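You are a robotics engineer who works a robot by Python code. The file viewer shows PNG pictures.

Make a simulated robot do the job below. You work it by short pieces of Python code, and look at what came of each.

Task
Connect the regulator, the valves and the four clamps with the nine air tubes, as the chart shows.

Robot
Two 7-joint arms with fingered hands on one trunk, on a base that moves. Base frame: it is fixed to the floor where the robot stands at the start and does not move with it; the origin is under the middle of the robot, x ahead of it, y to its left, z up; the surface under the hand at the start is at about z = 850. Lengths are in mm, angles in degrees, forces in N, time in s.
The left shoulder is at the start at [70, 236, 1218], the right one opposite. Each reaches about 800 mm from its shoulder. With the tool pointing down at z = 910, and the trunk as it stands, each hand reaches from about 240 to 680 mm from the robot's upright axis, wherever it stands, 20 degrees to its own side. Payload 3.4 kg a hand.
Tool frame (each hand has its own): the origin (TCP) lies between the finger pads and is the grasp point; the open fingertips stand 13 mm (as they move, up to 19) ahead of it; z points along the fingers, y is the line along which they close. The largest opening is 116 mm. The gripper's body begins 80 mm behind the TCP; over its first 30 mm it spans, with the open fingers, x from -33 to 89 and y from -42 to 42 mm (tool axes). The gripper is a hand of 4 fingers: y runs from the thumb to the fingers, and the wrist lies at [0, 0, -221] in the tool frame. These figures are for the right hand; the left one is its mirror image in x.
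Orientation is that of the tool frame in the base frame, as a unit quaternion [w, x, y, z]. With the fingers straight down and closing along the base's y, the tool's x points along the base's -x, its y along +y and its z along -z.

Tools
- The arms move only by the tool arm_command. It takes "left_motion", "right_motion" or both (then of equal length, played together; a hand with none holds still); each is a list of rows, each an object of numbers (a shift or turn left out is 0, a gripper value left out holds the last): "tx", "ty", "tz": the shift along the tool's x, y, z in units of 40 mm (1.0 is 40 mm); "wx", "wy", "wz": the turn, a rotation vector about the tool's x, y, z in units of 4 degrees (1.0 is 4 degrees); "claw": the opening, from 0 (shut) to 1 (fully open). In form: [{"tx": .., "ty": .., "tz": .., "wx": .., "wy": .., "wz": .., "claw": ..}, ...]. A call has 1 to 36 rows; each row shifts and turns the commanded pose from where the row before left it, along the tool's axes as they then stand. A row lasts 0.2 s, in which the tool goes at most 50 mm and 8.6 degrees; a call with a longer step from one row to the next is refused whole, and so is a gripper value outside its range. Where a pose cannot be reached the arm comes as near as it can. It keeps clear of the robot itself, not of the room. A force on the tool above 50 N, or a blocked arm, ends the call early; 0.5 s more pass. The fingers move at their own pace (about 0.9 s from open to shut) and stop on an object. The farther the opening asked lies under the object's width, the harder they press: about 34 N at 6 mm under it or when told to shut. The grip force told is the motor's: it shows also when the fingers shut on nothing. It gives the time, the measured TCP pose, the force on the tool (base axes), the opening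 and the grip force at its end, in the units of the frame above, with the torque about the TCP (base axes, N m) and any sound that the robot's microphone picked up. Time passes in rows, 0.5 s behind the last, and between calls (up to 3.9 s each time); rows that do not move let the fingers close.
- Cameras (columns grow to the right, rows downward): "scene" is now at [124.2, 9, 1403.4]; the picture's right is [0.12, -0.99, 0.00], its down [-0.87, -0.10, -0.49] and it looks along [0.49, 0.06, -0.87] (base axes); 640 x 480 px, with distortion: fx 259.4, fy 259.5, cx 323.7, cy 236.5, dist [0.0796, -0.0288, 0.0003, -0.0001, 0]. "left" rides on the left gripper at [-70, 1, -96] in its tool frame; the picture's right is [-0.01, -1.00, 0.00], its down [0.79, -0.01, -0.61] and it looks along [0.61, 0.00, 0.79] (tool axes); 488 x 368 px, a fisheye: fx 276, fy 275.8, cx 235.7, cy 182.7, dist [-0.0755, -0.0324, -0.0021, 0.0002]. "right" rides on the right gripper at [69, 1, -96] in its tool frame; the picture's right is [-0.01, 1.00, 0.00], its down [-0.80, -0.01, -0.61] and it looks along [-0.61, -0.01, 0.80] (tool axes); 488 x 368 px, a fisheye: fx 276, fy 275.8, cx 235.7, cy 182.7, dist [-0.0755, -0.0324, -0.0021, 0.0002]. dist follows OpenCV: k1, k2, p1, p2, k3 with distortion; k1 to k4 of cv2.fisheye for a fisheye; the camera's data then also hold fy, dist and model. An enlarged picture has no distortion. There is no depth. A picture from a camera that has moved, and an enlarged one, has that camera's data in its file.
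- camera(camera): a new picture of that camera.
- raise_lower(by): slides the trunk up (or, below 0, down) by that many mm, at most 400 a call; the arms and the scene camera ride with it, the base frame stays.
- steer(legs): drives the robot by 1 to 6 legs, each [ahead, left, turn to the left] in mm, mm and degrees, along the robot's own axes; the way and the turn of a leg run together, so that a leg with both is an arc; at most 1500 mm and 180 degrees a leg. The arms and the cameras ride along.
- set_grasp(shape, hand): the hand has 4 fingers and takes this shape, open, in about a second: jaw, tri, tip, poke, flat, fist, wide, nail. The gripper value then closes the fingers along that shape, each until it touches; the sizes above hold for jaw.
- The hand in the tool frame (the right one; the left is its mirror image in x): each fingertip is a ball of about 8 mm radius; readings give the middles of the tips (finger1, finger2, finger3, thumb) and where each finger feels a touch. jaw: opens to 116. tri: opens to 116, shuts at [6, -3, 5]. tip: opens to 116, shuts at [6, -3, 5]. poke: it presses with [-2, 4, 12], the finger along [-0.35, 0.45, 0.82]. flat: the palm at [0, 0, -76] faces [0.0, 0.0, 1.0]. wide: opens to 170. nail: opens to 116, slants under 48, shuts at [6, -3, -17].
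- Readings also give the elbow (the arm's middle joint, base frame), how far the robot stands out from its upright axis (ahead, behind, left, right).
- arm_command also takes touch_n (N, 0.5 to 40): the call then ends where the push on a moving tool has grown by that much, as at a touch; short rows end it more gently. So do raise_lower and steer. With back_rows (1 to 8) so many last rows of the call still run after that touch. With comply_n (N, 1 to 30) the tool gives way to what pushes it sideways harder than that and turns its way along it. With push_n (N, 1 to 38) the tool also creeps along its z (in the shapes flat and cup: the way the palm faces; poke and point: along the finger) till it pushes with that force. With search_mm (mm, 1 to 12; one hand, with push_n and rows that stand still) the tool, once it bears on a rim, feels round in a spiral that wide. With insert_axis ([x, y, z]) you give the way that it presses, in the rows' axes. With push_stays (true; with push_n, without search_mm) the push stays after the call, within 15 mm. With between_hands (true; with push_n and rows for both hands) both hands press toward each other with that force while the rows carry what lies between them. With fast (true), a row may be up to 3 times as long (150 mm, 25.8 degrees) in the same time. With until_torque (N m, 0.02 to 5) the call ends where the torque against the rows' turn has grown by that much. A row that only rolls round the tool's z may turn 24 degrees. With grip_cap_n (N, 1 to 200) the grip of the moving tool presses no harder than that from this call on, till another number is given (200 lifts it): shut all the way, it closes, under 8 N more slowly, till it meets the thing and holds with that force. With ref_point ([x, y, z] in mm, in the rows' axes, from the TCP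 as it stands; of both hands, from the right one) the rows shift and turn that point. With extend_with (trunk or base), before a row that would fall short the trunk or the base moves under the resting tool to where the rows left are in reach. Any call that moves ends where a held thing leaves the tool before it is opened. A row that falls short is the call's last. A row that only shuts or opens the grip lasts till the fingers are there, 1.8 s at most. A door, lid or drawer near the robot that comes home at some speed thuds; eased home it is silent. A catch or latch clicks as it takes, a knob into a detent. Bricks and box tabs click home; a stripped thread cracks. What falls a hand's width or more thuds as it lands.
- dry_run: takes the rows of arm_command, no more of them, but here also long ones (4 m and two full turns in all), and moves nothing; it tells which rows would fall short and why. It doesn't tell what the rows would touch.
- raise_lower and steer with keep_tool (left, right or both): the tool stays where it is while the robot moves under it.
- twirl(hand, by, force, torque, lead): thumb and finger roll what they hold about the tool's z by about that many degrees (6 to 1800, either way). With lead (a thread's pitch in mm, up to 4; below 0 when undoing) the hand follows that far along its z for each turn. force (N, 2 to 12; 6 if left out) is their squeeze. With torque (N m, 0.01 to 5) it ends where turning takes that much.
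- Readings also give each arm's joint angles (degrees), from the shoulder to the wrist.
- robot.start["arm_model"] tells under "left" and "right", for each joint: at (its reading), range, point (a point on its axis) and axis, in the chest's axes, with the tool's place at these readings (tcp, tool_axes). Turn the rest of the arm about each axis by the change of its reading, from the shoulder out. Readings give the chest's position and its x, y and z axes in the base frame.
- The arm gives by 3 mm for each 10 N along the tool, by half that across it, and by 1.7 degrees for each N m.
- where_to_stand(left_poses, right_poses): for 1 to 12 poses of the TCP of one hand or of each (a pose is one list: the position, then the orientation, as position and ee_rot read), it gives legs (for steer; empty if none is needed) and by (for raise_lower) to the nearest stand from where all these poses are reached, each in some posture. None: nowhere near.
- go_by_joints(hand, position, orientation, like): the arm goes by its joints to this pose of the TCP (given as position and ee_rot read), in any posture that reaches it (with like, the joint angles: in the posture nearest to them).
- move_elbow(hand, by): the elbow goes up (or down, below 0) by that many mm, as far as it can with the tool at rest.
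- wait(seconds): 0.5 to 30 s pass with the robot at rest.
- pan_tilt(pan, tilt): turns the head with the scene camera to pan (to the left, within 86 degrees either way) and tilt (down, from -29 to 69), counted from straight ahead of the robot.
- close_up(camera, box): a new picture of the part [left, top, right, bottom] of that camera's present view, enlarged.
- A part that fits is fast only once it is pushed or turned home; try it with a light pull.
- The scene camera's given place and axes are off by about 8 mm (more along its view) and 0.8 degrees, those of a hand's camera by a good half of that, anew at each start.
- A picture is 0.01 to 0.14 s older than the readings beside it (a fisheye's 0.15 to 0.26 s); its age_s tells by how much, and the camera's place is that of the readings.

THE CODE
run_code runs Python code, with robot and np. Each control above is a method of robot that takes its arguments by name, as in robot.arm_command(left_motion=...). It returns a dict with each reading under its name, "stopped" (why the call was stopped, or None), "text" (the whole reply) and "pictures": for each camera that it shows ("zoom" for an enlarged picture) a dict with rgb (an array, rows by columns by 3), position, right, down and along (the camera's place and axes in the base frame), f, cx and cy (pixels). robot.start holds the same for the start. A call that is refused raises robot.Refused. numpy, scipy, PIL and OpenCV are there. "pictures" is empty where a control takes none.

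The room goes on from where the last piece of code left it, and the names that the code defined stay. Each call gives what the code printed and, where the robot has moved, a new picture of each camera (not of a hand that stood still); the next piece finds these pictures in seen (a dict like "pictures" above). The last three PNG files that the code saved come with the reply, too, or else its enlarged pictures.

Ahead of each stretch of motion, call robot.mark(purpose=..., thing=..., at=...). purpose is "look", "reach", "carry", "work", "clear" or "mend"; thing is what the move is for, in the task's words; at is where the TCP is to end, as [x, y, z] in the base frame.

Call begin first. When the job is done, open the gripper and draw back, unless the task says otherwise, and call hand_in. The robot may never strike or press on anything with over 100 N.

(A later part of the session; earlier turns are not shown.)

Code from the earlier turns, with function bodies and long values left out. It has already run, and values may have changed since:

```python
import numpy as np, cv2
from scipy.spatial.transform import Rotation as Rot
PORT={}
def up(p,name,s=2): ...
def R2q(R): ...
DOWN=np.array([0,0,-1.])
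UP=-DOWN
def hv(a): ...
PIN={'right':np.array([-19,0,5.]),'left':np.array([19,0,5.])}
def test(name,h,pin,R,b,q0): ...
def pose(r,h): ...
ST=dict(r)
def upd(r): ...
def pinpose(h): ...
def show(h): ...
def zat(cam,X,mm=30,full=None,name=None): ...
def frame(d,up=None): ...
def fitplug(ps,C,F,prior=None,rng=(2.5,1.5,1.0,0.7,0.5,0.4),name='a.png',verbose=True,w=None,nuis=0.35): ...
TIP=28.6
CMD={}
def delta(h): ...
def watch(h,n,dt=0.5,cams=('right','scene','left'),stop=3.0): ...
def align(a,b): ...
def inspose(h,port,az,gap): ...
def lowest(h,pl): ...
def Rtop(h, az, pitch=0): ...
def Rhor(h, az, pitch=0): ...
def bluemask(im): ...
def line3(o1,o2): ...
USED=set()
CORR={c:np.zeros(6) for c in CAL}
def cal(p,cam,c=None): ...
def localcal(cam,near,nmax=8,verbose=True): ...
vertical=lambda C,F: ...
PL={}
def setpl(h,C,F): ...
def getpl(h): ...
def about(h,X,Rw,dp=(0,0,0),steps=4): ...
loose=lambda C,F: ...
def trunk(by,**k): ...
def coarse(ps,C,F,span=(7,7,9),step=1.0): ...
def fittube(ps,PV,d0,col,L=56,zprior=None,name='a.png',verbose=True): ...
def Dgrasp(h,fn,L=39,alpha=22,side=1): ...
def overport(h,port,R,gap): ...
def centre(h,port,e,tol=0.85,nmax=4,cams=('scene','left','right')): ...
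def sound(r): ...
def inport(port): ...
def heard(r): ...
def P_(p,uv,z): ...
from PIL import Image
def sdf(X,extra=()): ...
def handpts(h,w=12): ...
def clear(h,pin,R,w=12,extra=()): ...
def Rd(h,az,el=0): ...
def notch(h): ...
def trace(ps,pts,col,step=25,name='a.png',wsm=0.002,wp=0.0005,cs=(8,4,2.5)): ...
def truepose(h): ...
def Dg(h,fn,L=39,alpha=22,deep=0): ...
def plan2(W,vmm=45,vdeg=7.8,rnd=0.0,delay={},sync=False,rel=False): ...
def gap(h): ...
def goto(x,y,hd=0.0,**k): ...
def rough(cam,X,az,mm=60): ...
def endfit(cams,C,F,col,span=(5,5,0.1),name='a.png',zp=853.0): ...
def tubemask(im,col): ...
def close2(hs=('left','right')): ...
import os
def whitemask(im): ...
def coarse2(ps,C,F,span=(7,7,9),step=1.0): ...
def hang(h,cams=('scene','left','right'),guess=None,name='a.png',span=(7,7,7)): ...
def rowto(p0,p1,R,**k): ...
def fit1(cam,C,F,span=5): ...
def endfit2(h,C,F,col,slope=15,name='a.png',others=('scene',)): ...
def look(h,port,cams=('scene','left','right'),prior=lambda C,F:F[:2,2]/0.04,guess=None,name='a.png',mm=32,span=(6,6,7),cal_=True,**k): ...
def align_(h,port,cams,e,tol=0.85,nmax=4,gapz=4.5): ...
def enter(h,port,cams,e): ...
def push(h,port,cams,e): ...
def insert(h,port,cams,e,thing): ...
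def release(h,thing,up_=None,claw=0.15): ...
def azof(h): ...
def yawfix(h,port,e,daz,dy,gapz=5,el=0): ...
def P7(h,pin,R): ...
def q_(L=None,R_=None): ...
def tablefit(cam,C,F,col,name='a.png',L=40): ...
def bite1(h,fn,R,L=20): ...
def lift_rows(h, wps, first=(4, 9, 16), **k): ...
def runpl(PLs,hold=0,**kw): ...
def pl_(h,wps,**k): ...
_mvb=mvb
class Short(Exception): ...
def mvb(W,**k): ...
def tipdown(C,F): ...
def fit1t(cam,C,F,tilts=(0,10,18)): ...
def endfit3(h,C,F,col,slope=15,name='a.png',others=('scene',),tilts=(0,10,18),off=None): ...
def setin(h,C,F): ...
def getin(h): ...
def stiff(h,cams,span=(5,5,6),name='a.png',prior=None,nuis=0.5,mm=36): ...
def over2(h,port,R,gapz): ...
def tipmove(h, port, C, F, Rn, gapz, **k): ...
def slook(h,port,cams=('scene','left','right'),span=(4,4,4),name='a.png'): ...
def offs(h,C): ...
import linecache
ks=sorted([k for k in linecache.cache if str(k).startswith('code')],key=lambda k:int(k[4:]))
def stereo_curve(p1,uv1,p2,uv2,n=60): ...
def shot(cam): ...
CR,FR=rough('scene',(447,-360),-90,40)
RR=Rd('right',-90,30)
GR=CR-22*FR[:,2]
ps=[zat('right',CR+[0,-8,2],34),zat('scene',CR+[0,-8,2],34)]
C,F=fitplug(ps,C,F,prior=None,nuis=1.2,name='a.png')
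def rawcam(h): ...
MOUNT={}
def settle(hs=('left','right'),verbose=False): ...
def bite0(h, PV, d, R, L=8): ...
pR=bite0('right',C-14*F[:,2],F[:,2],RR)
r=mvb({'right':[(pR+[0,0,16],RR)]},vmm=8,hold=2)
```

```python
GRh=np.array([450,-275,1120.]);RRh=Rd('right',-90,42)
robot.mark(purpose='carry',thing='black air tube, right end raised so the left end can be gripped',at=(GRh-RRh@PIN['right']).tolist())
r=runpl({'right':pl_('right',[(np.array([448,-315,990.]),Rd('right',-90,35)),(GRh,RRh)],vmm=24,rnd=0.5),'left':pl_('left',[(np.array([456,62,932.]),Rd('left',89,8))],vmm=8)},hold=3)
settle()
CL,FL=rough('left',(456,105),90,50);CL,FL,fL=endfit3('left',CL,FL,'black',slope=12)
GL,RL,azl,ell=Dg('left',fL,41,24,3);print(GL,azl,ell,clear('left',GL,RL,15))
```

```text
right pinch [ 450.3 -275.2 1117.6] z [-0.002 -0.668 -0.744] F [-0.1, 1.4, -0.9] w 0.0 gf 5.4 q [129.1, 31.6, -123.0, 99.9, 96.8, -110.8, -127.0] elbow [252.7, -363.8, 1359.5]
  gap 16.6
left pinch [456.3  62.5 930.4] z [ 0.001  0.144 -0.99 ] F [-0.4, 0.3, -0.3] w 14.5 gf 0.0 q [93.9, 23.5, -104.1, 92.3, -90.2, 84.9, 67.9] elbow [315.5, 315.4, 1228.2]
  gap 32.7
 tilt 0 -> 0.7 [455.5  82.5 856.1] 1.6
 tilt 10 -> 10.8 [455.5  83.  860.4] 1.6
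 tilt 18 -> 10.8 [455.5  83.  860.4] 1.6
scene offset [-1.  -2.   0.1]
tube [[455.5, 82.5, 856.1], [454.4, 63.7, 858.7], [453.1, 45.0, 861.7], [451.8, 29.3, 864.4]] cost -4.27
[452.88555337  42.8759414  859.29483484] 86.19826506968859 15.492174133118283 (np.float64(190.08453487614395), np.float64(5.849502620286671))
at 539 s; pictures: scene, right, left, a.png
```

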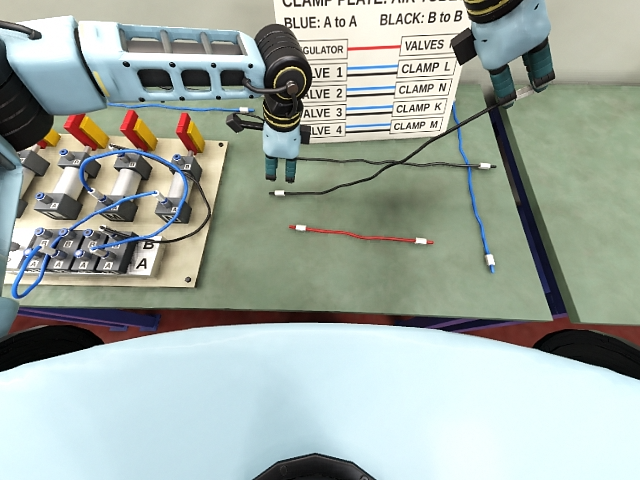

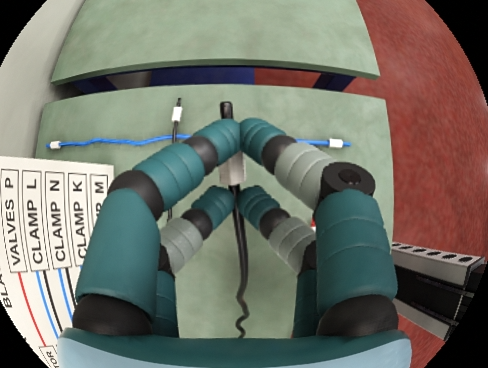

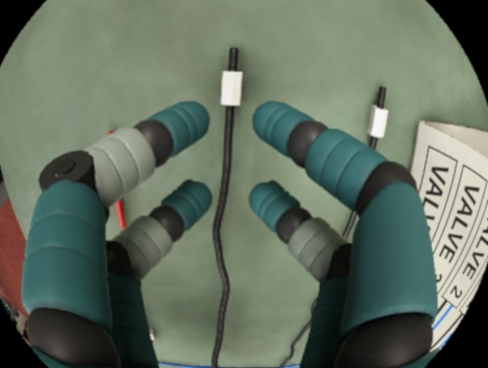

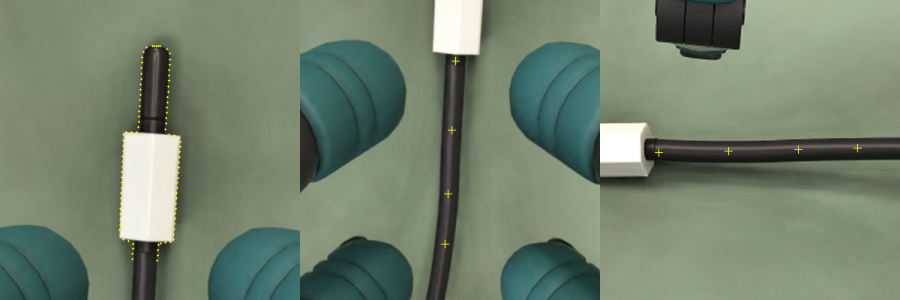

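```python
def endfit4(h,C,F,col,name='a.png',other='scene',slope=12):
    # plug from two cameras (shape gives its tilt), then its place from the hand camera and the table, then the tube
    az=np.degrees(np.arctan2(F[1,2],F[0,2]));t=8
    F1=frame(hv(az)*np.cos(np.radians(t))+DOWN*np.sin(np.radians(t)));C1=C.copy();C1[2]=857.5
    ph=zat(h,C1+F1[:,2]*8,34);C1,F1=coarse2([ph],C1,F1,(5,7,0.1))
    po=zat(other,C1+F1[:,2]*8,34);C2=coarse([po],C1,F1,(5,5,0.1));po['position']=po['position']+(C1-C2)
    C,F=fitplug([ph,po],C1,F1,prior=tipdown,nuis=1.5,name='t.png',rng=(2.5,1.5,1,0.7,0.5,0.4),verbose=False);d=F[:,2].copy()
    i1=np.array(Image.open('t.png'))
    C,F=fitplug([ph],C,F,prior=lambda C,F:np.r_[tipdown(C,F),(F[2,2]-d[2])/0.003],nuis=0.05,name='t.png',rng=(1.5,1,0.7,0.5,0.4),verbose=False)
    d=F[:,2].copy();Co,_=fitplug([po],C,F,prior=lambda C_,F_:np.r_[(C_[2]-C[2])/0.05,(F_[:,2]-d)/0.003],nuis=0.05,name='t.png',rng=(2,1.5,1,0.7,0.5,0.4),verbose=False)
    o=(C1-C2)+(C-Co);PV=C-14*d;tilt=np.degrees(np.arcsin(-d[2]));print('tilt',tilt.round(1),'pivot',PV.round(1),'offset',o.round(1))
    dd=-d*[1,1,0];dd/=np.linalg.norm(dd);d0=dd*np.cos(np.radians(slope))+UP*np.sin(np.radians(slope))
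    q=zat(other,PV+d0*25,48);q['position']=q['position']+o
    fn=fittube([zat(h,PV+d0*25,48),q],PV,d0,col,name='t.png');i2=np.array(Image.open('t.png'));os.remove('t.png')
    H=max(i1.shape[0],i2.shape[0]);im=np.hstack([np.pad(i,((0,H-i.shape[0]),(0,0),(0,0))) for i in(i1,i2)]);Image.fromarray(cv2.resize(im,None,fx=0.7,fy=0.7,interpolation=cv2.INTER_AREA)).save(name)
    return C,F,fn
CL,FL,fL=endfit4('left',CL,FL,'black')
GL,RL,azl,ell=Dg('left',fL,41,24,3);print(GL,azl,ell,clear('left',GL,RL,15))
```

```text
tilt 9.1 pivot [455.5  82.7 859.7] offset [ 0.3 -1.4  0.1]
tube [[455.4, 82.6, 859.5], [454.3, 63.7, 860.9], [453.0, 44.9, 863.4], [451.7, 29.2, 866.3]] cost -4.17
[452.81094139  42.88858031 861.03696426] 86.245945526417 17.85310467293923 (np.float64(196.68884051102722), np.float64(7.544346854658329))
at 544 s; pictures: a.png
```

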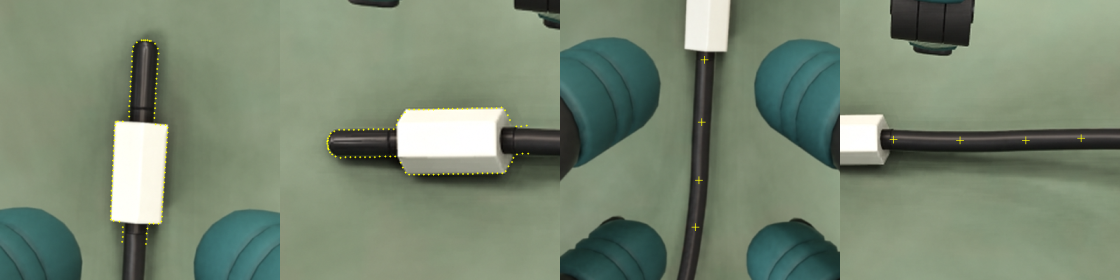

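```python
robot.mark(purpose='reach',thing='black air tube, left end',at=(GL-RL@PIN['left']).tolist())
r=mvb({'left':[(GL-RL[:,2]*18,RL),(GL,RL)]},vmm=18,rel=True,rnd=0.3)
close2(('left',));settle()
pL,_=pinpose('left');CMD['left']=pose(ST,'left')
RRd=Rd('right',-90,22);GRd=np.array([452,-195,860.])
W={'left':[(pL+[0,4,30],RL),(np.array([454,85,980.]),Rd('left',88,10)),(np.array([455,115,1070.]),Rd('left',90,20)),(np.array([455,110,1128.]),Rd('left',90,25))],
   'right':[(np.array([450,-262,1060.]),Rd('right',-90,30)),(np.array([452,-215,930.]),RRd),(GRd,RRd)]}
def gapcheck(W,**k):
    st,pl,rows=plan2(W,k.get('vmm',45),7.8,k.get('rnd',0),{},k.get('sync',False),False)
    n=max(len(p) for p in pl.values());g=lambda h,i:(pl[h][min(i,len(pl[h])-1)] if h in pl else CMD[h])
    print('grip-grip',[int(np.linalg.norm(g('left',i)[0]+g('left',i)[1]@PIN['left']-g('right',i)[0]-g('right',i)[1]@PIN['right'])) for i in range(n)])
    print('wrist-wrist',[int(np.linalg.norm(g('left',i)[0]-g('left',i)[1][:,2]*221-g('right',i)[0]+g('right',i)[1][:,2]*221)) for i in range(n)])
gapcheck(W,vmm=28,rnd=0.5,sync=True);_mvb(W,vmm=28,rnd=0.5,sync=True,dryrun=True)
```

```text
left pinch [452.7  43.3 861.6] z [ 0.02   0.3   -0.954] F [1.0, -1.0, -0.6] w 14.5 gf 0.1 q [87.7, 10.2, -110.4, 81.0, -95.9, 85.3, 68.9] elbow [326.4, 253.5, 1195.8]
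  err [-0.1  0.5  0.5] gap 32.7
left gap 18.5 [[-19.0, 7.7, 7.3], [18.6, 9.1, 7.2], [19.0, -9.4, 6.9], [-19.4, -5.1, 7.5]] [0.7, -0.1, -0.4]
grip-grip [394, 370, 353, 339, 330, 326, 328, 335, 348, 364, 382, 398, 406]
wrist-wrist [239, 222, 215, 212, 212, 216, 217, 225, 239, 256, 278, 298, 306]
13 rows
every row is in reach
left fingertips at the last pose, as now bent (base frame): [[448.0, 143.0, 1147.0], [446.0, 109.0, 1130.0], [464.0, 109.0, 1130.0], [459.0, 143.0, 1147.0]]
right fingertips at the last pose, as now bent (base frame): [[443.0, -229.0, 875.0], [442.0, -194.0, 860.0], [459.0, -194.0, 859.0], [454.0, -228.0, 874.0]]
at 548 s; pictures: scene, left
```

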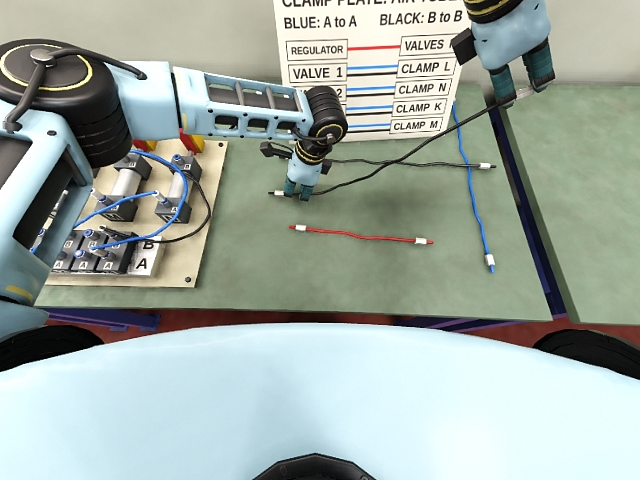

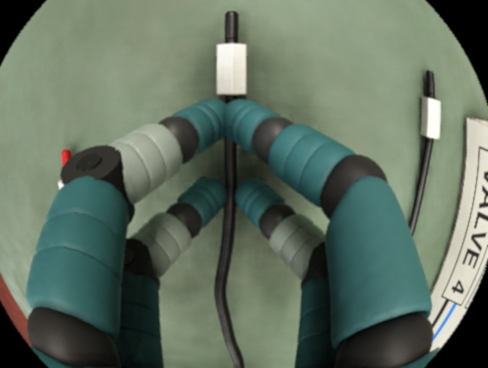

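```python
robot.mark(purpose='carry',thing='black air tube, right plug laid down for a deeper grip',at=(GRd-RRd@PIN['right']).tolist())
r=mvb(W,vmm=28,rnd=0.5,sync=True)
robot.mark(purpose='reach',thing='black air tube, right end',at=(GRd+[0,33,8]-RRd@PIN['right']).tolist())
r=upd(robot.arm_command(right_motion=[{'claw':0.13}]));print(r.get('heard'))
RR=Rd('right',-90,16);r=mvb({'right':[(GRd+[0,38,32],RR)]},vmm=20,hold=2);settle()
CR,FR=rough('right',(452,-217),-90,45);CR,FR,fR=endfit4('right',CR,FR,'black')
GR,RR,azr,elr=Dg('right',fR,41,24,3);print(GR,azr,elr,clear('right',GR,RR,15))
```

```text
left pinch [ 453.7  110.8 1129.5] z [-0.     0.42  -0.908] F [0.1, -0.5, -1.1] w 0.1 gf 12.0 q [125.3, 16.7, -111.9, 85.8, -68.1, 105.3, 59.7] elbow [279.8, 285.2, 1364.6]
  err [-1.3  0.9  1.4] gap 18.4
right pinch [ 452.1 -193.5  858.2] z [-0.005 -0.368 -0.93 ] F [0.1, -0.5, 1.1] w 0.0 gf 4.6 q [99.4, 26.3, -126.7, 94.4, 87.3, -77.0, -112.9] elbow [309.1, -343.9, 1241.6]
  err [ 0.1  1.3 -1.9] gap 15.9
None
right pinch [ 451.3 -156.6  889.7] z [-0.007 -0.276 -0.961] F [-1.5, 0.3, -0.2] w 15.1 gf 0.0 q [101.3, 27.0, -121.7, 96.4, 91.1, -77.7, -113.1] elbow [305.5, -342.2, 1252.5]
  err [-0.6  0.4 -2.3] gap 32.1
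tilt 1.5 pivot [ 446.9 -203.1  856.4] offset [1.3 2.7 0.1]
tube [[446.8, -203.2, 856.7], [447.4, -186.8, 866.3], [447.7, -168.9, 872.5], [447.8, -153.1, 874.7]] cost -3.78
[ 447.75599685 -165.95037876  870.12277226] -91.5483685515575 0.2088754694802475 (np.float64(403.7006521058211), np.float64(16.822745681140532))
at 557 s; pictures: scene, right, left, a.png
```

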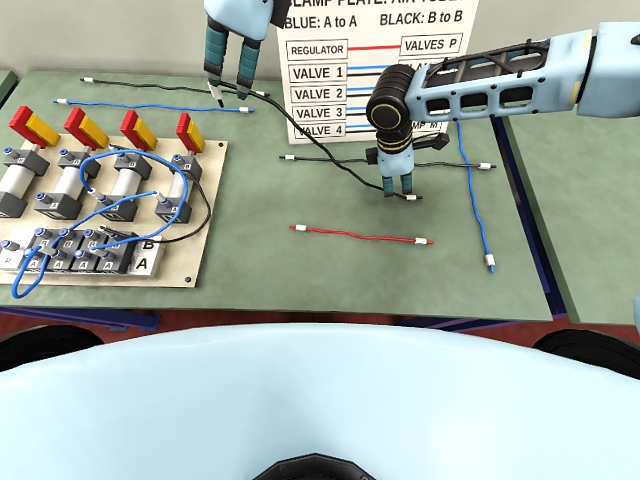

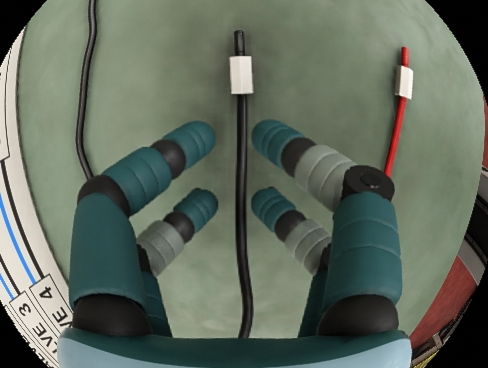

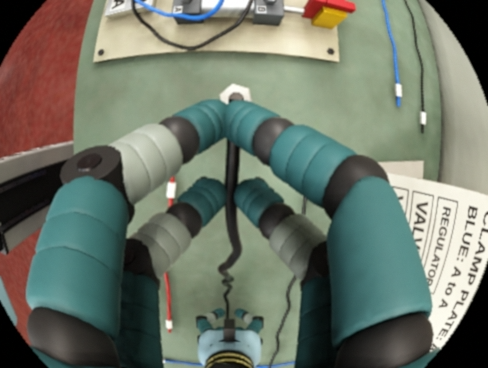

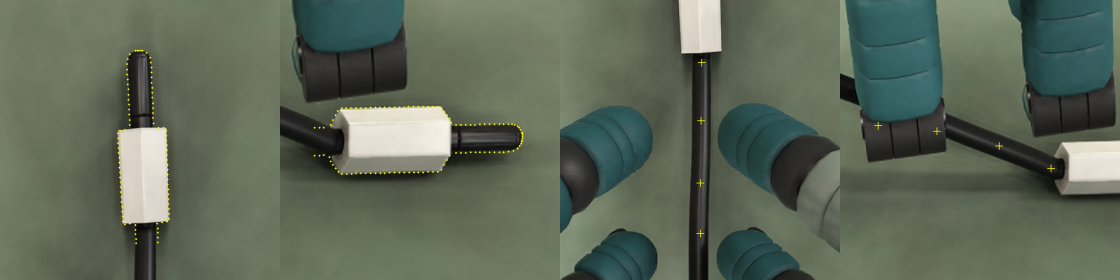

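```python
d=fR(22)-fR(0);d/=np.linalg.norm(d);P0=fR(0).copy();fR2=lambda a:P0+d*a+[0,0,0.0003*a*a]
GR,RR,azr,elr=Dg('right',fR2,41,26,3);print(GR,azr,elr)
r=mvb({'right':[(GR,RR)]},vmm=12,rel=True)
close2(('right',));settle();CMD['right']=pose(ST,'right')
pR,_=pinpose('right');pL,_=pinpose('left')
robot.mark(purpose='carry',thing='black air tube to clamp N port B and valve 2 port B',at=(PORT['NB']+[0,-20,70]).tolist())
if gap('right')>16.5:
    r=mvb({'right':[(pR+[0,3,25],RR),(pR+[0,20,75],Rd('right',-90,0))]},vmm=22,rnd=0.3,hold=3)
    PL['right']=(np.array([21.,0,16]),frame(DOWN));PL['left']=(np.array([-21.,0,16]),frame(DOWN));settle()
    hang('right',cams=('scene','right'),span=(5,5,6),name='a.png');hang('left',cams=('scene','left'),span=(5,5,6),name='b.png')
```

```text
[ 448.03337809 -167.26262058  874.3623202 ] -92.04719933219542 -4.036824787121542
right pinch [ 447.8 -170.7  873.2] z [-0.002  0.071 -0.997] F [0.4, 0.4, 0.1] w 15.1 gf 0.0 q [98.6, 44.6, -120.5, 102.2, 93.5, -61.5, -123.4] elbow [262.5, -414.4, 1232.1]
  err [-0.2 -3.5 -1.2] gap 32.1
right gap 19.9 [[19.6, 7.0, 6.9], [-18.9, 8.5, 7.3], [-19.1, -11.4, 6.2], [18.4, -5.2, 5.8]] [0.5, 0.3, 0.4]
right pinch [ 448.5 -150.2  948.8] z [ 0.003  0.006 -1.   ] F [-0.4, 0.0, -0.3] w 0.0 gf 11.7 q [106.9, 41.8, -116.2, 104.9, 98.7, -72.3, -121.3] elbow [265.9, -404.1, 1266.5]
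  err [-1.3  0.2  1.1] gap 17.9
plug [ 450.92 -190.39  927.52] d [-0.007 -0.018 -1.   ] az -110.3 pts [86, 60] inl 0.94 nuis [[0.6, 0.6], [-0.6, 0.6]]
pivot in hand [21.2 -2.5 16.6]
plug [ 456.6   150.65 1125.85] d [ 0.028  0.009 -1.   ] az 18.3 pts [161, 41] inl 0.86 nuis [[-0.5, -0.0], [0.0, 0.5]]
pivot in hand [-22.5  -3.   15.9]
at 564 s; pictures: scene, right, a.png, b.png
```

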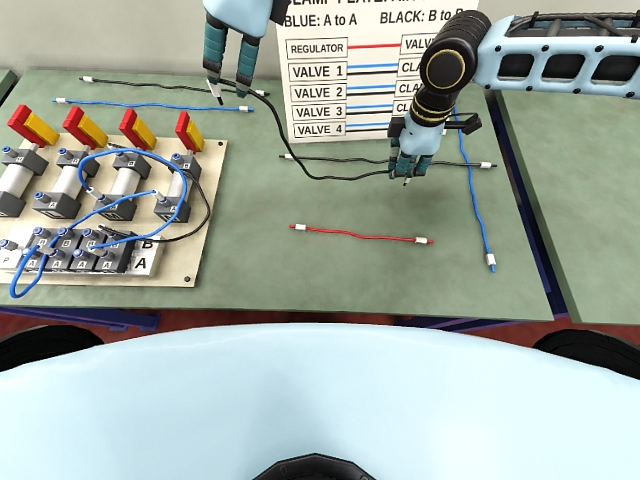

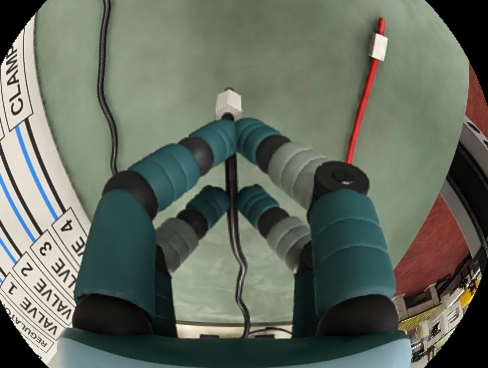

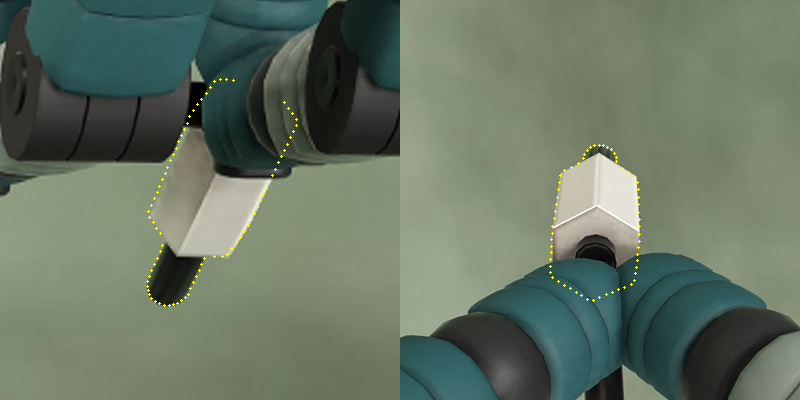

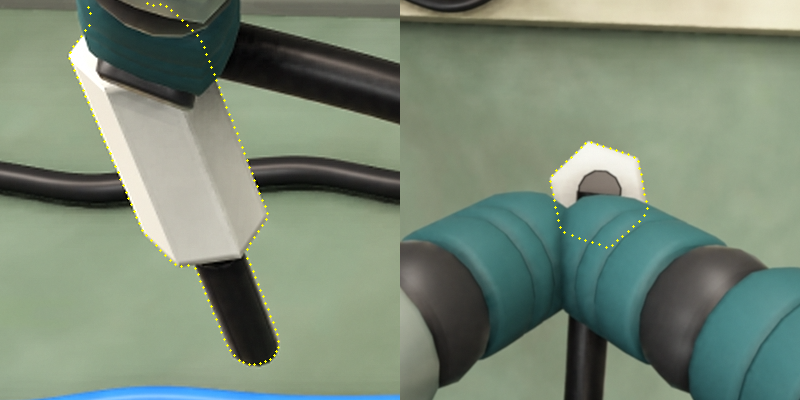

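```python
for hh in CMD: CMD[hh]=pose(ST,hh)
RL=Rd('left',95,-10);RR=Rd('right',203,-10);GL=overport('left','KB',RL,11);GR=overport('right','3B',RR,11)
print(GL,GR,clear('left',GL-[0,0,33],RL,0,extra=('KB',)),clear('right',GR-[0,0,33],RR,0,extra=('3B',)))
for b in ((-20,520,0,1215.),(-10,540,0,1215.)):
    test('KB','left',GL,RL,b,ST['left_joint angles']);q=test('mid','right',(400,340,1150),Rd('right',240,0),b,ST['right_joint angles']);test('3B','right',GR,RR,b,q)
W={'left':[(np.array([480,150,1150.]),Rd('left',90,8))],'right':[(np.array([430,-160,1050.]),Rd('right',258,4)),(np.array([400,-180,1145.]),Rd('right',245,6))]}
gapcheck(W,vmm=32,rnd=0.5,sync=True);_mvb(W,vmm=32,rnd=0.5,sync=True,dryrun=True)
```

```text
[509.42002009 637.21068484 996.83282919] [350.03420384 459.48895245 994.46730894] (np.float64(30.851911052220977), np.float64(93.67342944904021)) (np.float64(17.991990606998826), np.float64(91.30790920137304))
KB             e=0.002 [ 106   36 -111   87  -70   72   51] elbow [ 277.  896. 1269.] wrist [ 500.  694. 1221.]
mid            e=0.001 [ 130   51 -107  110  118  -96  -94] elbow [ 198.   87. 1333.] wrist [ 386.  322. 1380.]
3B             e=0.000 [ 122   33 -118  132   95  -62  -20] elbow [ 259.  155. 1334.] wrist [ 292.  435. 1218.]
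KB             e=0.001 [ 106   35 -111   90  -71   71   55] elbow [ 290.  910. 1272.] wrist [ 500.  694. 1221.]
mid            e=0.001 [ 132   56 -108  113  118  -98  -95] elbow [ 194.   92. 1326.] wrist [ 386.  322. 1380.]
3B             e=0.000 [ 123   38 -119  136   93  -64  -20] elbow [ 258.  153. 1328.] wrist [ 292.  435. 1218.]
grip-grip [312, 307, 305, 305, 310, 317, 327, 335, 339]
wrist-wrist [258, 256, 257, 261, 271, 285, 302, 315, 321]
9 rows
every row is in reach
left fingertips at the last pose, as now bent (base frame): [[475.0, 187.0, 1158.0], [473.0, 150.0, 1152.0], [491.0, 150.0, 1152.0], [485.0, 187.0, 1159.0]]
right fingertips at the last pose, as now bent (base frame): [[378.0, -211.0, 1150.0], [391.0, -176.0, 1146.0], [408.0, -184.0, 1146.0], [387.0, -214.0, 1152.0]]
at 564 s; pictures: scene
```

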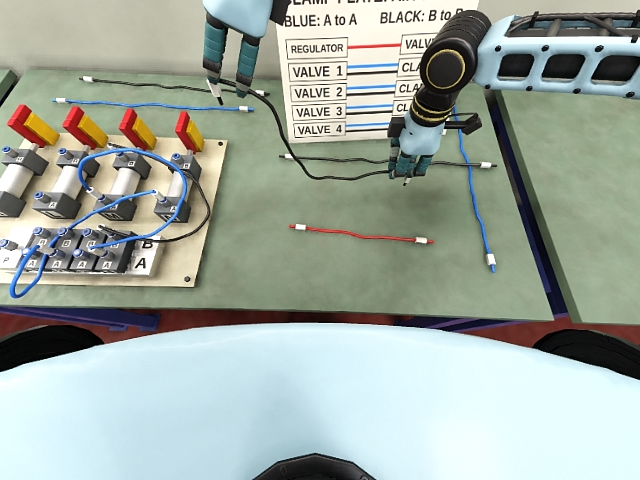

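```python
robot.mark(purpose='carry',thing='black air tube to clamp K port B and valve 3 port B',at=(GL-RL@PIN['left']).tolist())
r=mvb(W,vmm=32,rnd=0.5,sync=True)
r=goto(-20,520)
GRo=np.array([372,425,1105.]);RRo=Rd('right',212,-10)
W={'left':[(GL+[-3,8,50],RL),(GL,RL)],'right':[(GRo,RRo)]}
gapcheck(W,vmm=28,rnd=0.4,sync=True)
r=mvb(W,vmm=28,rnd=0.4,sync=True,hold=3);settle()
C,F,e=look('left','KB',cams=('scene','left'));print('offs',offs('left',C).round(1))
up(zat('scene',[430,540,950],200),'b.png',1)
```

```text
left pinch [ 482.3  150.3 1150.3] z [-0.004  0.134 -0.991] F [-0.3, 0.6, -0.2] w 0.1 gf 11.7 q [127.1, 30.8, -111.8, 84.6, -64.1, 98.1, 48.0] elbow [261.2, 346.2, 1358.1]
  err [2.3 0.3 0.2] gap 18.4
right pinch [ 399.3 -178.2 1144. ] z [-0.046 -0.098 -0.994] F [-0.1, -0.4, -0.3] w 0.0 gf 11.8 q [129.5, 45.8, -106.7, 107.8, 118.5, -100.1, -96.4] elbow [222.0, -417.8, 1340.9]
  err [-0.6  1.8 -0.9] gap 17.9
base (-22.5, 523.9, -0.1, 1216.0) gaps 18.4 17.9 None
grip-grip [332, 319, 308, 297, 289, 282, 277, 275, 274]
wrist-wrist [325, 333, 341, 350, 359, 366, 367, 368, 368]
left pinch [508.5 634.8 995.4] z [ 0.017 -0.17  -0.985] F [-0.1, 0.5, -0.2] w 0.1 gf 12.1 q [109.2, 35.8, -115.0, 88.7, -67.8, 69.4, 50.8] elbow [279.3, 895.6, 1279.2]
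  err [-0.8 -2.4 -1.4] gap 19.5
right pinch [ 373.5  422.  1104.1] z [ 0.147  0.096 -0.985] F [-0.6, 0.2, 0.2] w 0.0 gf 12.1 q [130.6, 46.2, -107.8, 126.5, 112.6, -77.1, -46.5] elbow [212.1, 105.7, 1344.2]
  err [ 1.5 -3.  -1. ] gap 17.0
plug [503.88 673.66 967.57] d [-0.002 -0.008 -1.   ] az -100.1 pts [126, 67] inl 0.92 nuis [[0.0, -0.0], [-0.0, -0.0]]
tip-port [-5.12 -3.61  9.71] pivot in hand [-21.4  -0.4  15.8] notch [-19.4   2.    5.4]
offs [-2.4 -0.3]
at 579 s; pictures: scene, right, left, a.png, b.png
```

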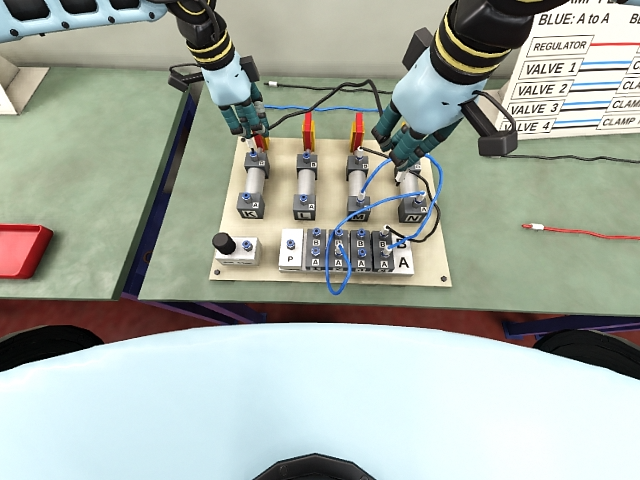

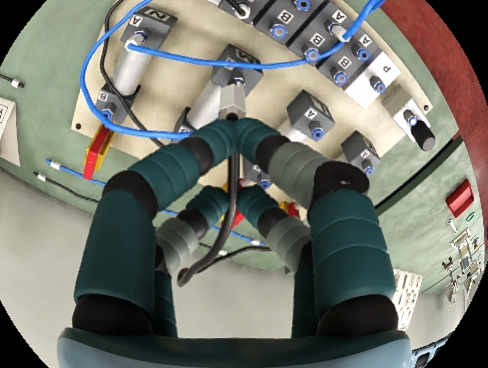

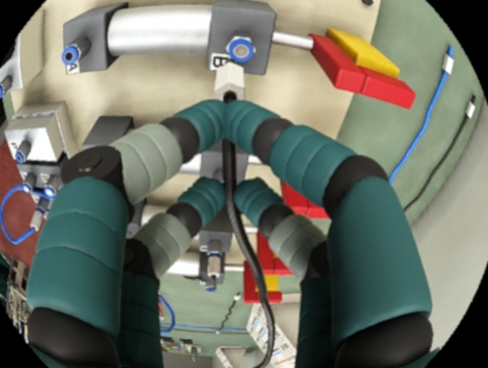

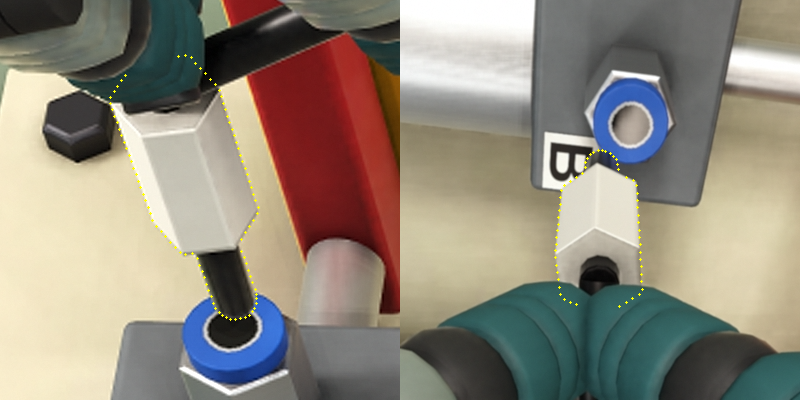

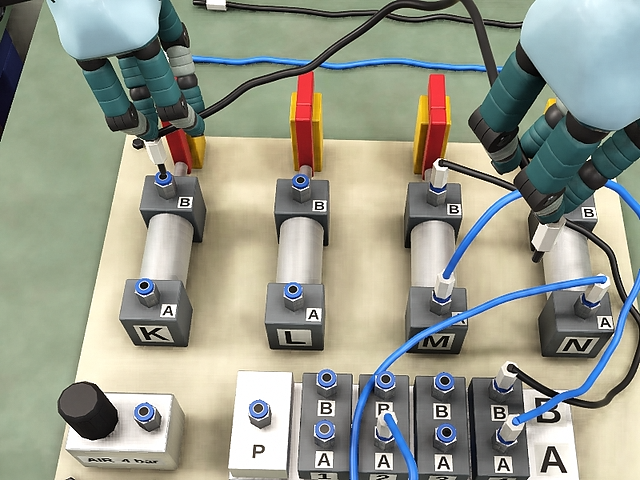

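```python
_look=look
def look(h,port,*a,**k):
    settle((h,));return _look(h,port,*a,**k)
e=insert('left','KB',('scene','left'),e,'black air tube plug into clamp K port B');print(USED,gap('right'))
```

```text
plug [509.27 677.01 961.72] d [ 0.003 -0.005 -1.   ] az -61.8 pts [123, 70] inl 0.93 nuis [[-0.0, 0.0], [0.0, 0.0]]
tip-port [ 0.39 -0.15  3.86] pivot in hand [-22.2   0.7  16.9] notch [-19.4   2.    5.4]
plug [508.93 677.8  955.68] d [ 0.003 -0.015 -1.   ] az -78.2 pts [116, 65] inl 0.94 nuis [[0.1, -0.1], [-0.1, -0.1]]
tip-port [ 0.06  0.35 -2.18] pivot in hand [-21.2  -0.4  12.1] notch [-19.4   2.    5.4]
tilt 0.9 F [-0.2, -0.8, 0.6]
pushed 19.9 heard snap [0.4, -0.7, 8.1] [[-18.8, 7.5, 6.1], [18.8, 10.2, 7.9], [19.4, -9.2, 6.1], [-18.2, -3.2, 5.3]]
plug [508.94 677.74 942.92] d [ 0.009 -0.032 -0.999] az -74.8 pts [77, 57] inl 0.97 nuis [[-0.0, 0.0], [0.0, 0.0]]
tip-port [  0.23  -0.18 -14.92] pivot in hand [-22.7   0.6   8.9] notch [-18.5   2.2   5.7]
{'MA', '4B', 'KB', '2A', '4A', 'NA', 'MB'} 17.0
at 592 s; pictures: scene, right, left, a.png, b.png, c.png
```

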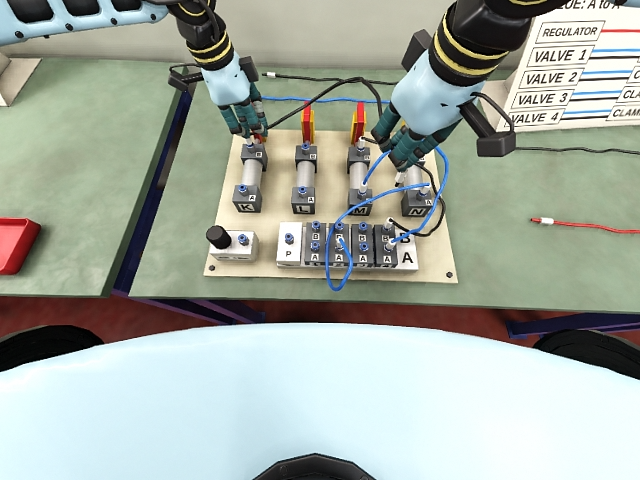

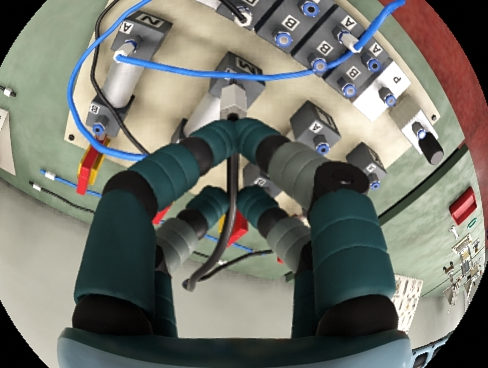

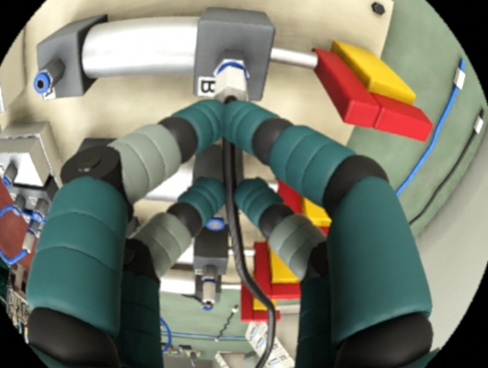

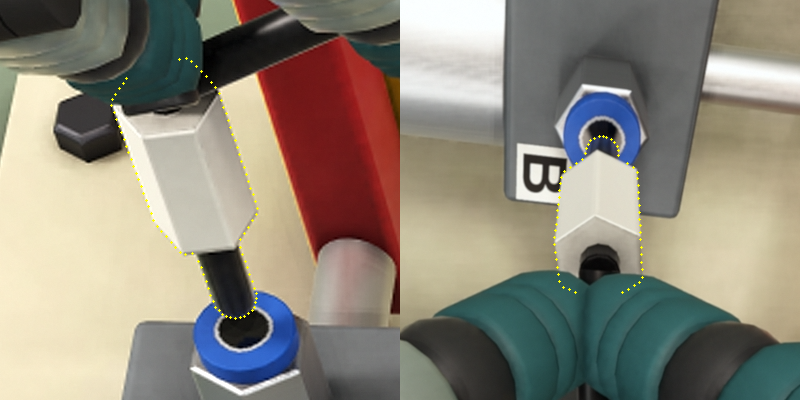

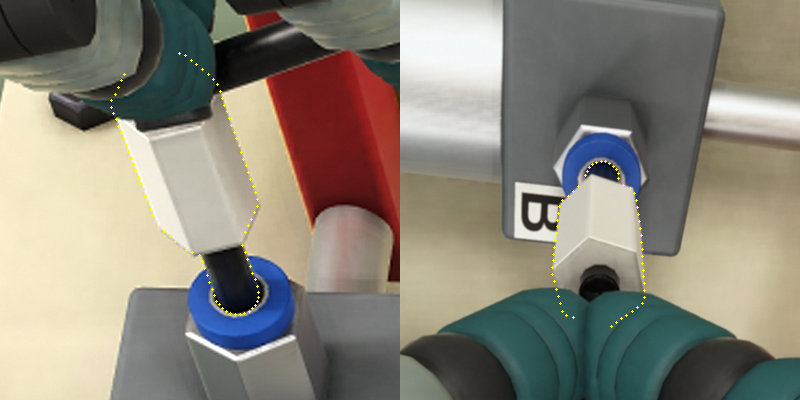

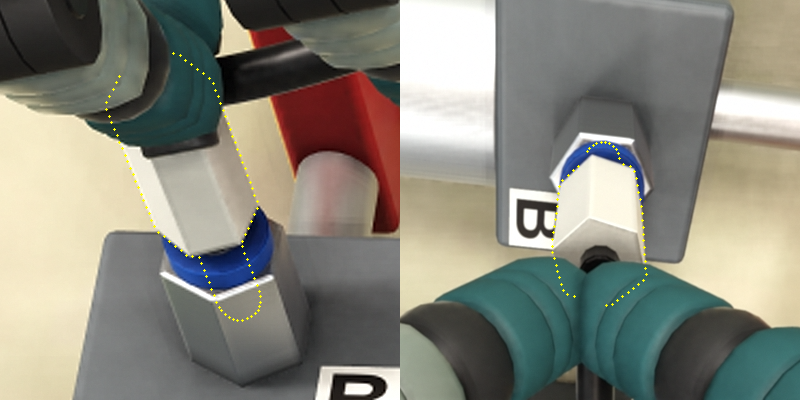

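```python
r=upd(robot.raise_lower(by=-2.5,touch_n=12));print(r['left_ft_force'],r.get('heard'))
settle()
for hh in CMD: CMD[hh]=pose(ST,hh)
RLo=Rd('left',80,-45);GLo=np.array([345,610,1045.])
robot.mark(purpose='clear',thing='black air tube at clamp K port B',at=(GLo-RLo@PIN['left']).tolist())
upd(robot.arm_command(left_motion=[{'claw':0.15}]));pL,RL=pinpose('left')
C,F=hang('right',cams=('scene','right'),span=(4,4,5),name='b.png')
RR=Rd('right',208,-10);GR=overport('right','3B',RR,11);print(GR,clear('right',GR-[0,0,33],RR,0,extra=('3B',)))
robot.mark(purpose='carry',thing='black air tube plug to valve 3 port B',at=(GR-RR@PIN['right']).tolist())
W={'left':[(pL+[0,6,50],RL),(np.array([440,635,1060.]),Rd('left',88,-28)),(GLo,RLo)],'right':[(GR+[2,4,70],RR),(GR,RR)]}
r=mvb(W,vmm=30,rnd=0.4,sync=True,hold=3)
C,F,e=look('right','3B');print('offs',offs('right',C).round(1))
up(zat('scene',[430,540,950],200),'b.png',1)
```

```text
[0.3, -1.4, 9.5] None
plug [ 340.24  402.98 1045.81] d [-0.001  0.    -1.   ] az 169.8 pts [125, 77] inl 0.9 nuis [[0.4, -0.0], [0.3, 0.1]]
pivot in hand [21.4 -0.6 15.6]
[349.66023731 460.90296074 993.50404615] (np.float64(16.998953064809044), np.float64(90.34464641245643))
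left pinch [ 344.5  612.  1044.1] z [-0.125 -0.7   -0.703] F [0.0, -0.2, 0.3] w 18.1 gf 0.1 q [103.1, 71.1, -102.4, 123.8, -49.2, 59.6, 31.4] elbow [164.9, 1006.3, 1202.2]
  err [-0.6  2.  -1. ] gap 33.8
right pinch [348.7 461.2 991.3] z [ 0.155  0.078 -0.985] F [-0.2, 0.0, 0.2] w 0.0 gf 11.7 q [124.9, 35.6, -114.5, 132.1, 100.3, -65.4, -28.1] elbow [249.2, 146.2, 1308.6]
  err [-1.   0.2 -2.2] gap 17.0
plug [315.53 442.17 966.14] d [-0.001  0.004 -1.   ] az 102.1 pts [90, 130, 63] inl 0.91 nuis [[0.0, 0.0], [0.1, 0.0], [0.1, -0.0]]
tip-port [-0.29  0.09 11.18] pivot in hand [21.9 -0.2 14.1] notch [18.8  1.1  5.6]
offs [0.7 1.8]
at 600 s; pictures: scene, right, left, a.png, b.png
```

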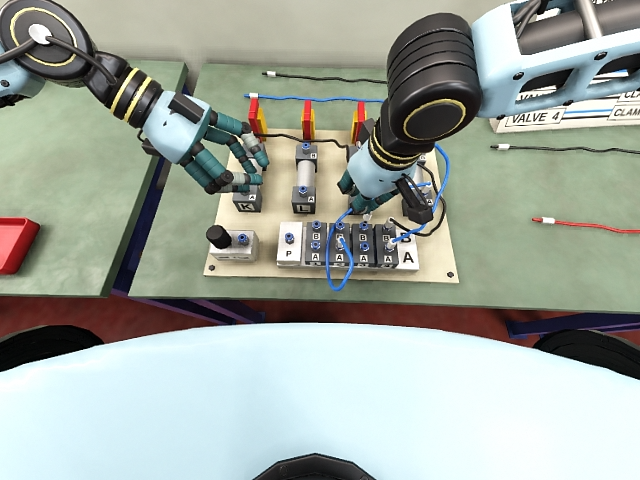

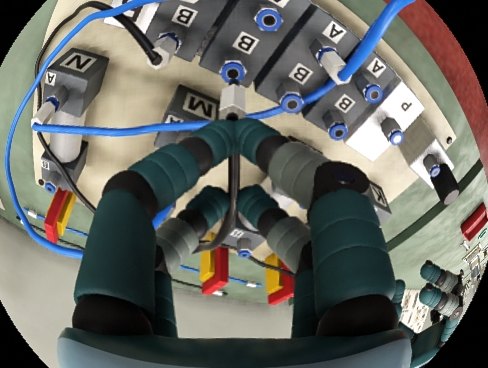

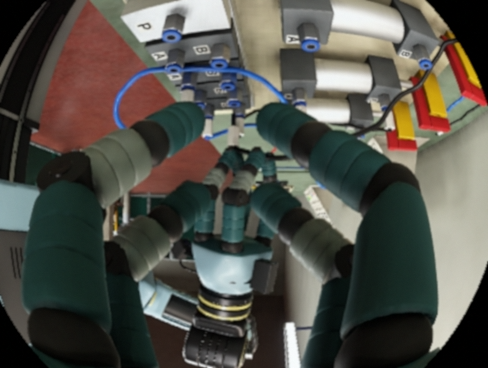

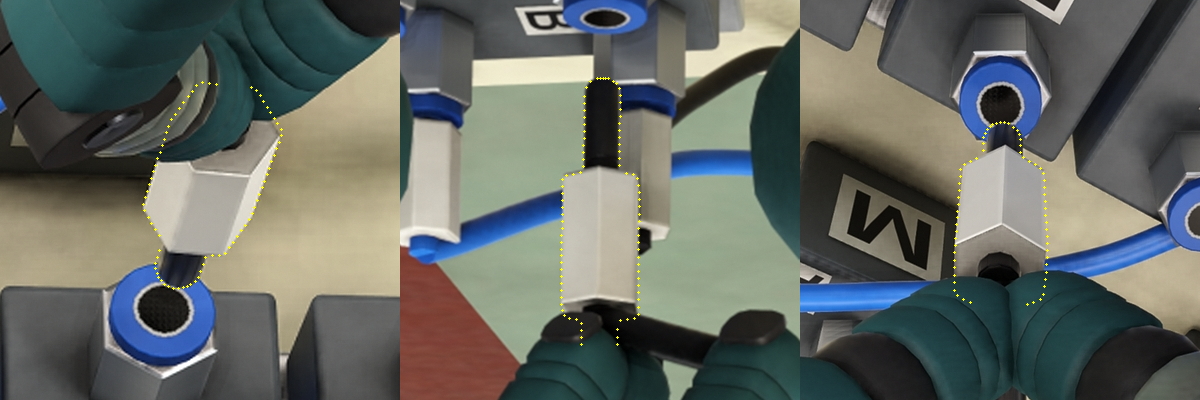

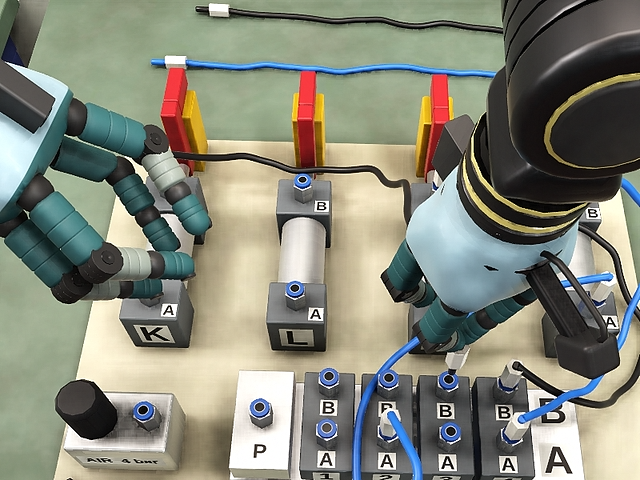

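```python
def push(h,port,cams,e):
    d=e[2]+16+max(PL[h][0][2]-11.5,0)+7.5
    r=upd(robot.raise_lower(by=-float(d),touch_n=18));print('pushed',round(d,1),'heard',r.get('heard'),r[h+'_ft_force'],r[h+'_fingertips'])
    for hh in CMD: CMD[hh]=pose(ST,hh)
    F=frame(DOWN,PL[h][1][:,0]);C,F,e=look(h,port,cams,prior=inport(port),guess=(PORT[port]+[0,0,TIP-15],F),span=(1,1,4),name='c.png')
    return r.get('heard'),e
e=insert('right','3B',('scene','left','right'),e,'black air tube plug into valve 3 port B');print(USED);os.remove('b.png')
```

```text
plug [315.34 442.2  951.47] d [ 0.023  0.002 -1.   ] az 5.1 pts [86, 110, 73] inl 0.92 nuis [[0.0, -0.0], [-0.1, -0.0], [0.0, 0.1]]
tip-port [ 0.21  0.06 -3.49] pivot in hand [22.4 -1.1 13.1] notch [18.8  1.1  5.6]
tilt 1.3 F [-0.1, -0.1, 1.1]
STOPPED: the force on the tool changed by as much as was asked; the commanded pose is now the measured one
pushed 21.7 heard snap [0.1, -0.5, 5.0] [[19.8, 5.9, 6.8], [-19.1, 8.9, 7.4], [-19.3, -9.4, 6.8], [17.6, -4.6, 5.7]]
plug [315.44 442.14 938.83] d [ 0.012 -0.005 -1.   ] az -22.8 pts [76, 62, 65] inl 0.95 nuis [[-0.0, -0.1], [-0.0, 0.0], [0.0, -0.1]]
tip-port [ -0.02  -0.21 -16.14] pivot in hand [22.8  0.  12. ] notch [18.7  0.7  6.2]
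{'MA', '4B', 'KB', '2A', '4A', '3B', 'NA', 'MB'}
at 603 s; pictures: scene, right, left, c.png
```

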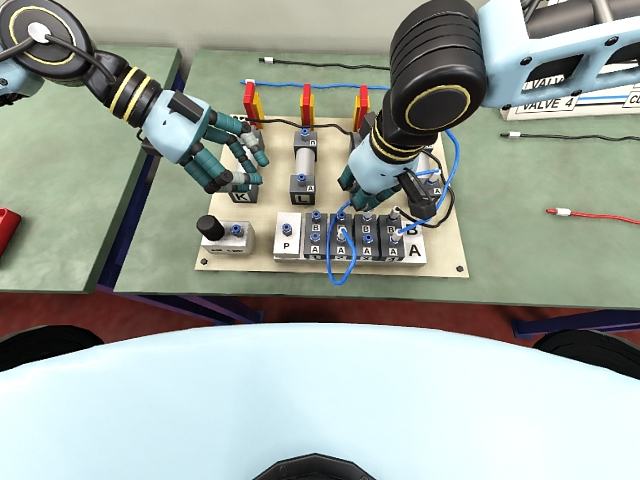

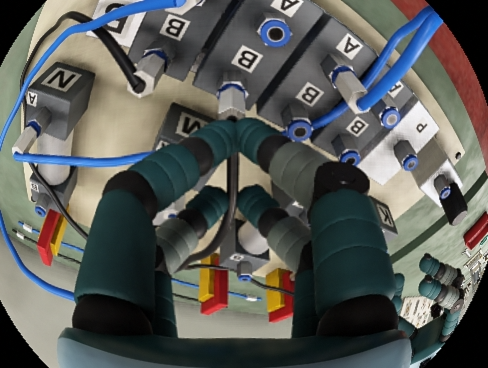

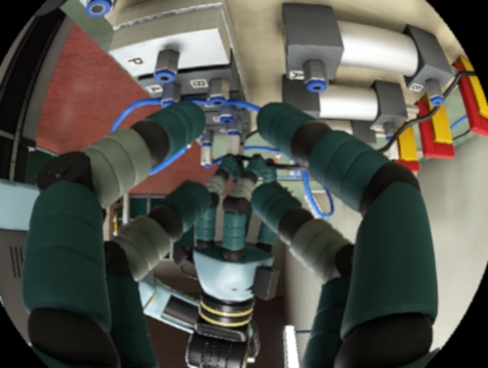

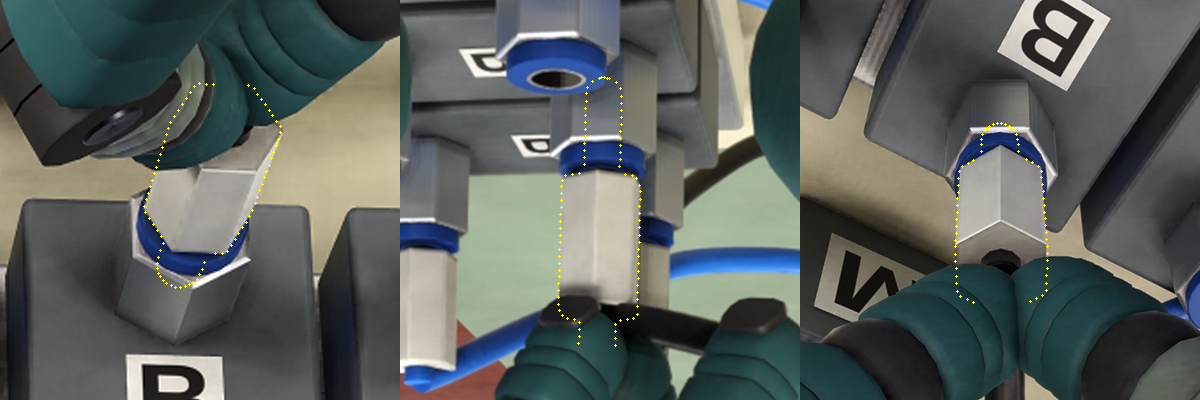

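```python
settle()
for hh in CMD: CMD[hh]=pose(ST,hh)
pR,RR=pinpose('right')
robot.mark(purpose='clear',thing='black air tube at valve 3 port B',at=(pose(ST,'right')[0]+[0,0,45]).tolist())
upd(robot.arm_command(right_motion=[{'claw':0.13}]));trunk(45)
RR2=Rd('right',-91,22)
robot.mark(purpose='reach',thing='black air tube (valve 2 B - clamp N B), right end',at=(np.array([543,-350,857.])-RR2@PIN['right']).tolist())
W={'right':[(pR+[5,-5,110],Rd('right',215,-4)),(np.array([458,284,1075.]),RR2)],'left':[(np.array([450,654,1100.]),Rd('left',85,8),0.13)]}
r=mvb(W,rnd=0.5,sync=True,hold=1)
localcal('scene',PORT['LA'],8);S1=zat('scene',[400,520,940],230);up(S1,'a.png',1)
r=goto(20,-110);CORR['scene']=np.zeros(6);CORR['left']=np.zeros(6);CORR['right']=np.zeros(6)
s=shot('scene');up(s,'b.png',2)
```

```text
right pinch [ 456.9  284.6 1076.1] z [-0.005 -0.374 -0.928] F [-0.2, 0.1, 0.4] w 15.2 gf 0.0 q [123.6, 39.6, -113.9, 97.6, 101.2, -103.0, -128.5] elbow [245.2, 132.0, 1308.5]
  err [-1.2  0.5  1. ] gap 32.1
left pinch [ 447.9  656.8 1099.8] z [ 0.01   0.139 -0.99 ] F [0.5, 1.1, 0.0] w 15.3 gf 0.0 q [124.4, 33.1, -108.6, 94.8, -66.6, 95.8, 52.0] elbow [258.3, 884.6, 1322.5]
  err [-2.1  2.8 -0.2] gap 31.6
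scene ['LA', '1B', 'P', '2B', 'LB', 'KA', '1A', 'R'] [ 0.  -0.1  0.1  0.5  0.4 -0.1] rms 0.1
base (28.1, -117.3, 0.2, 1192.1) gaps 31.6 32.1 None
at 615 s; pictures: scene, right, left, a.png, b.png
```

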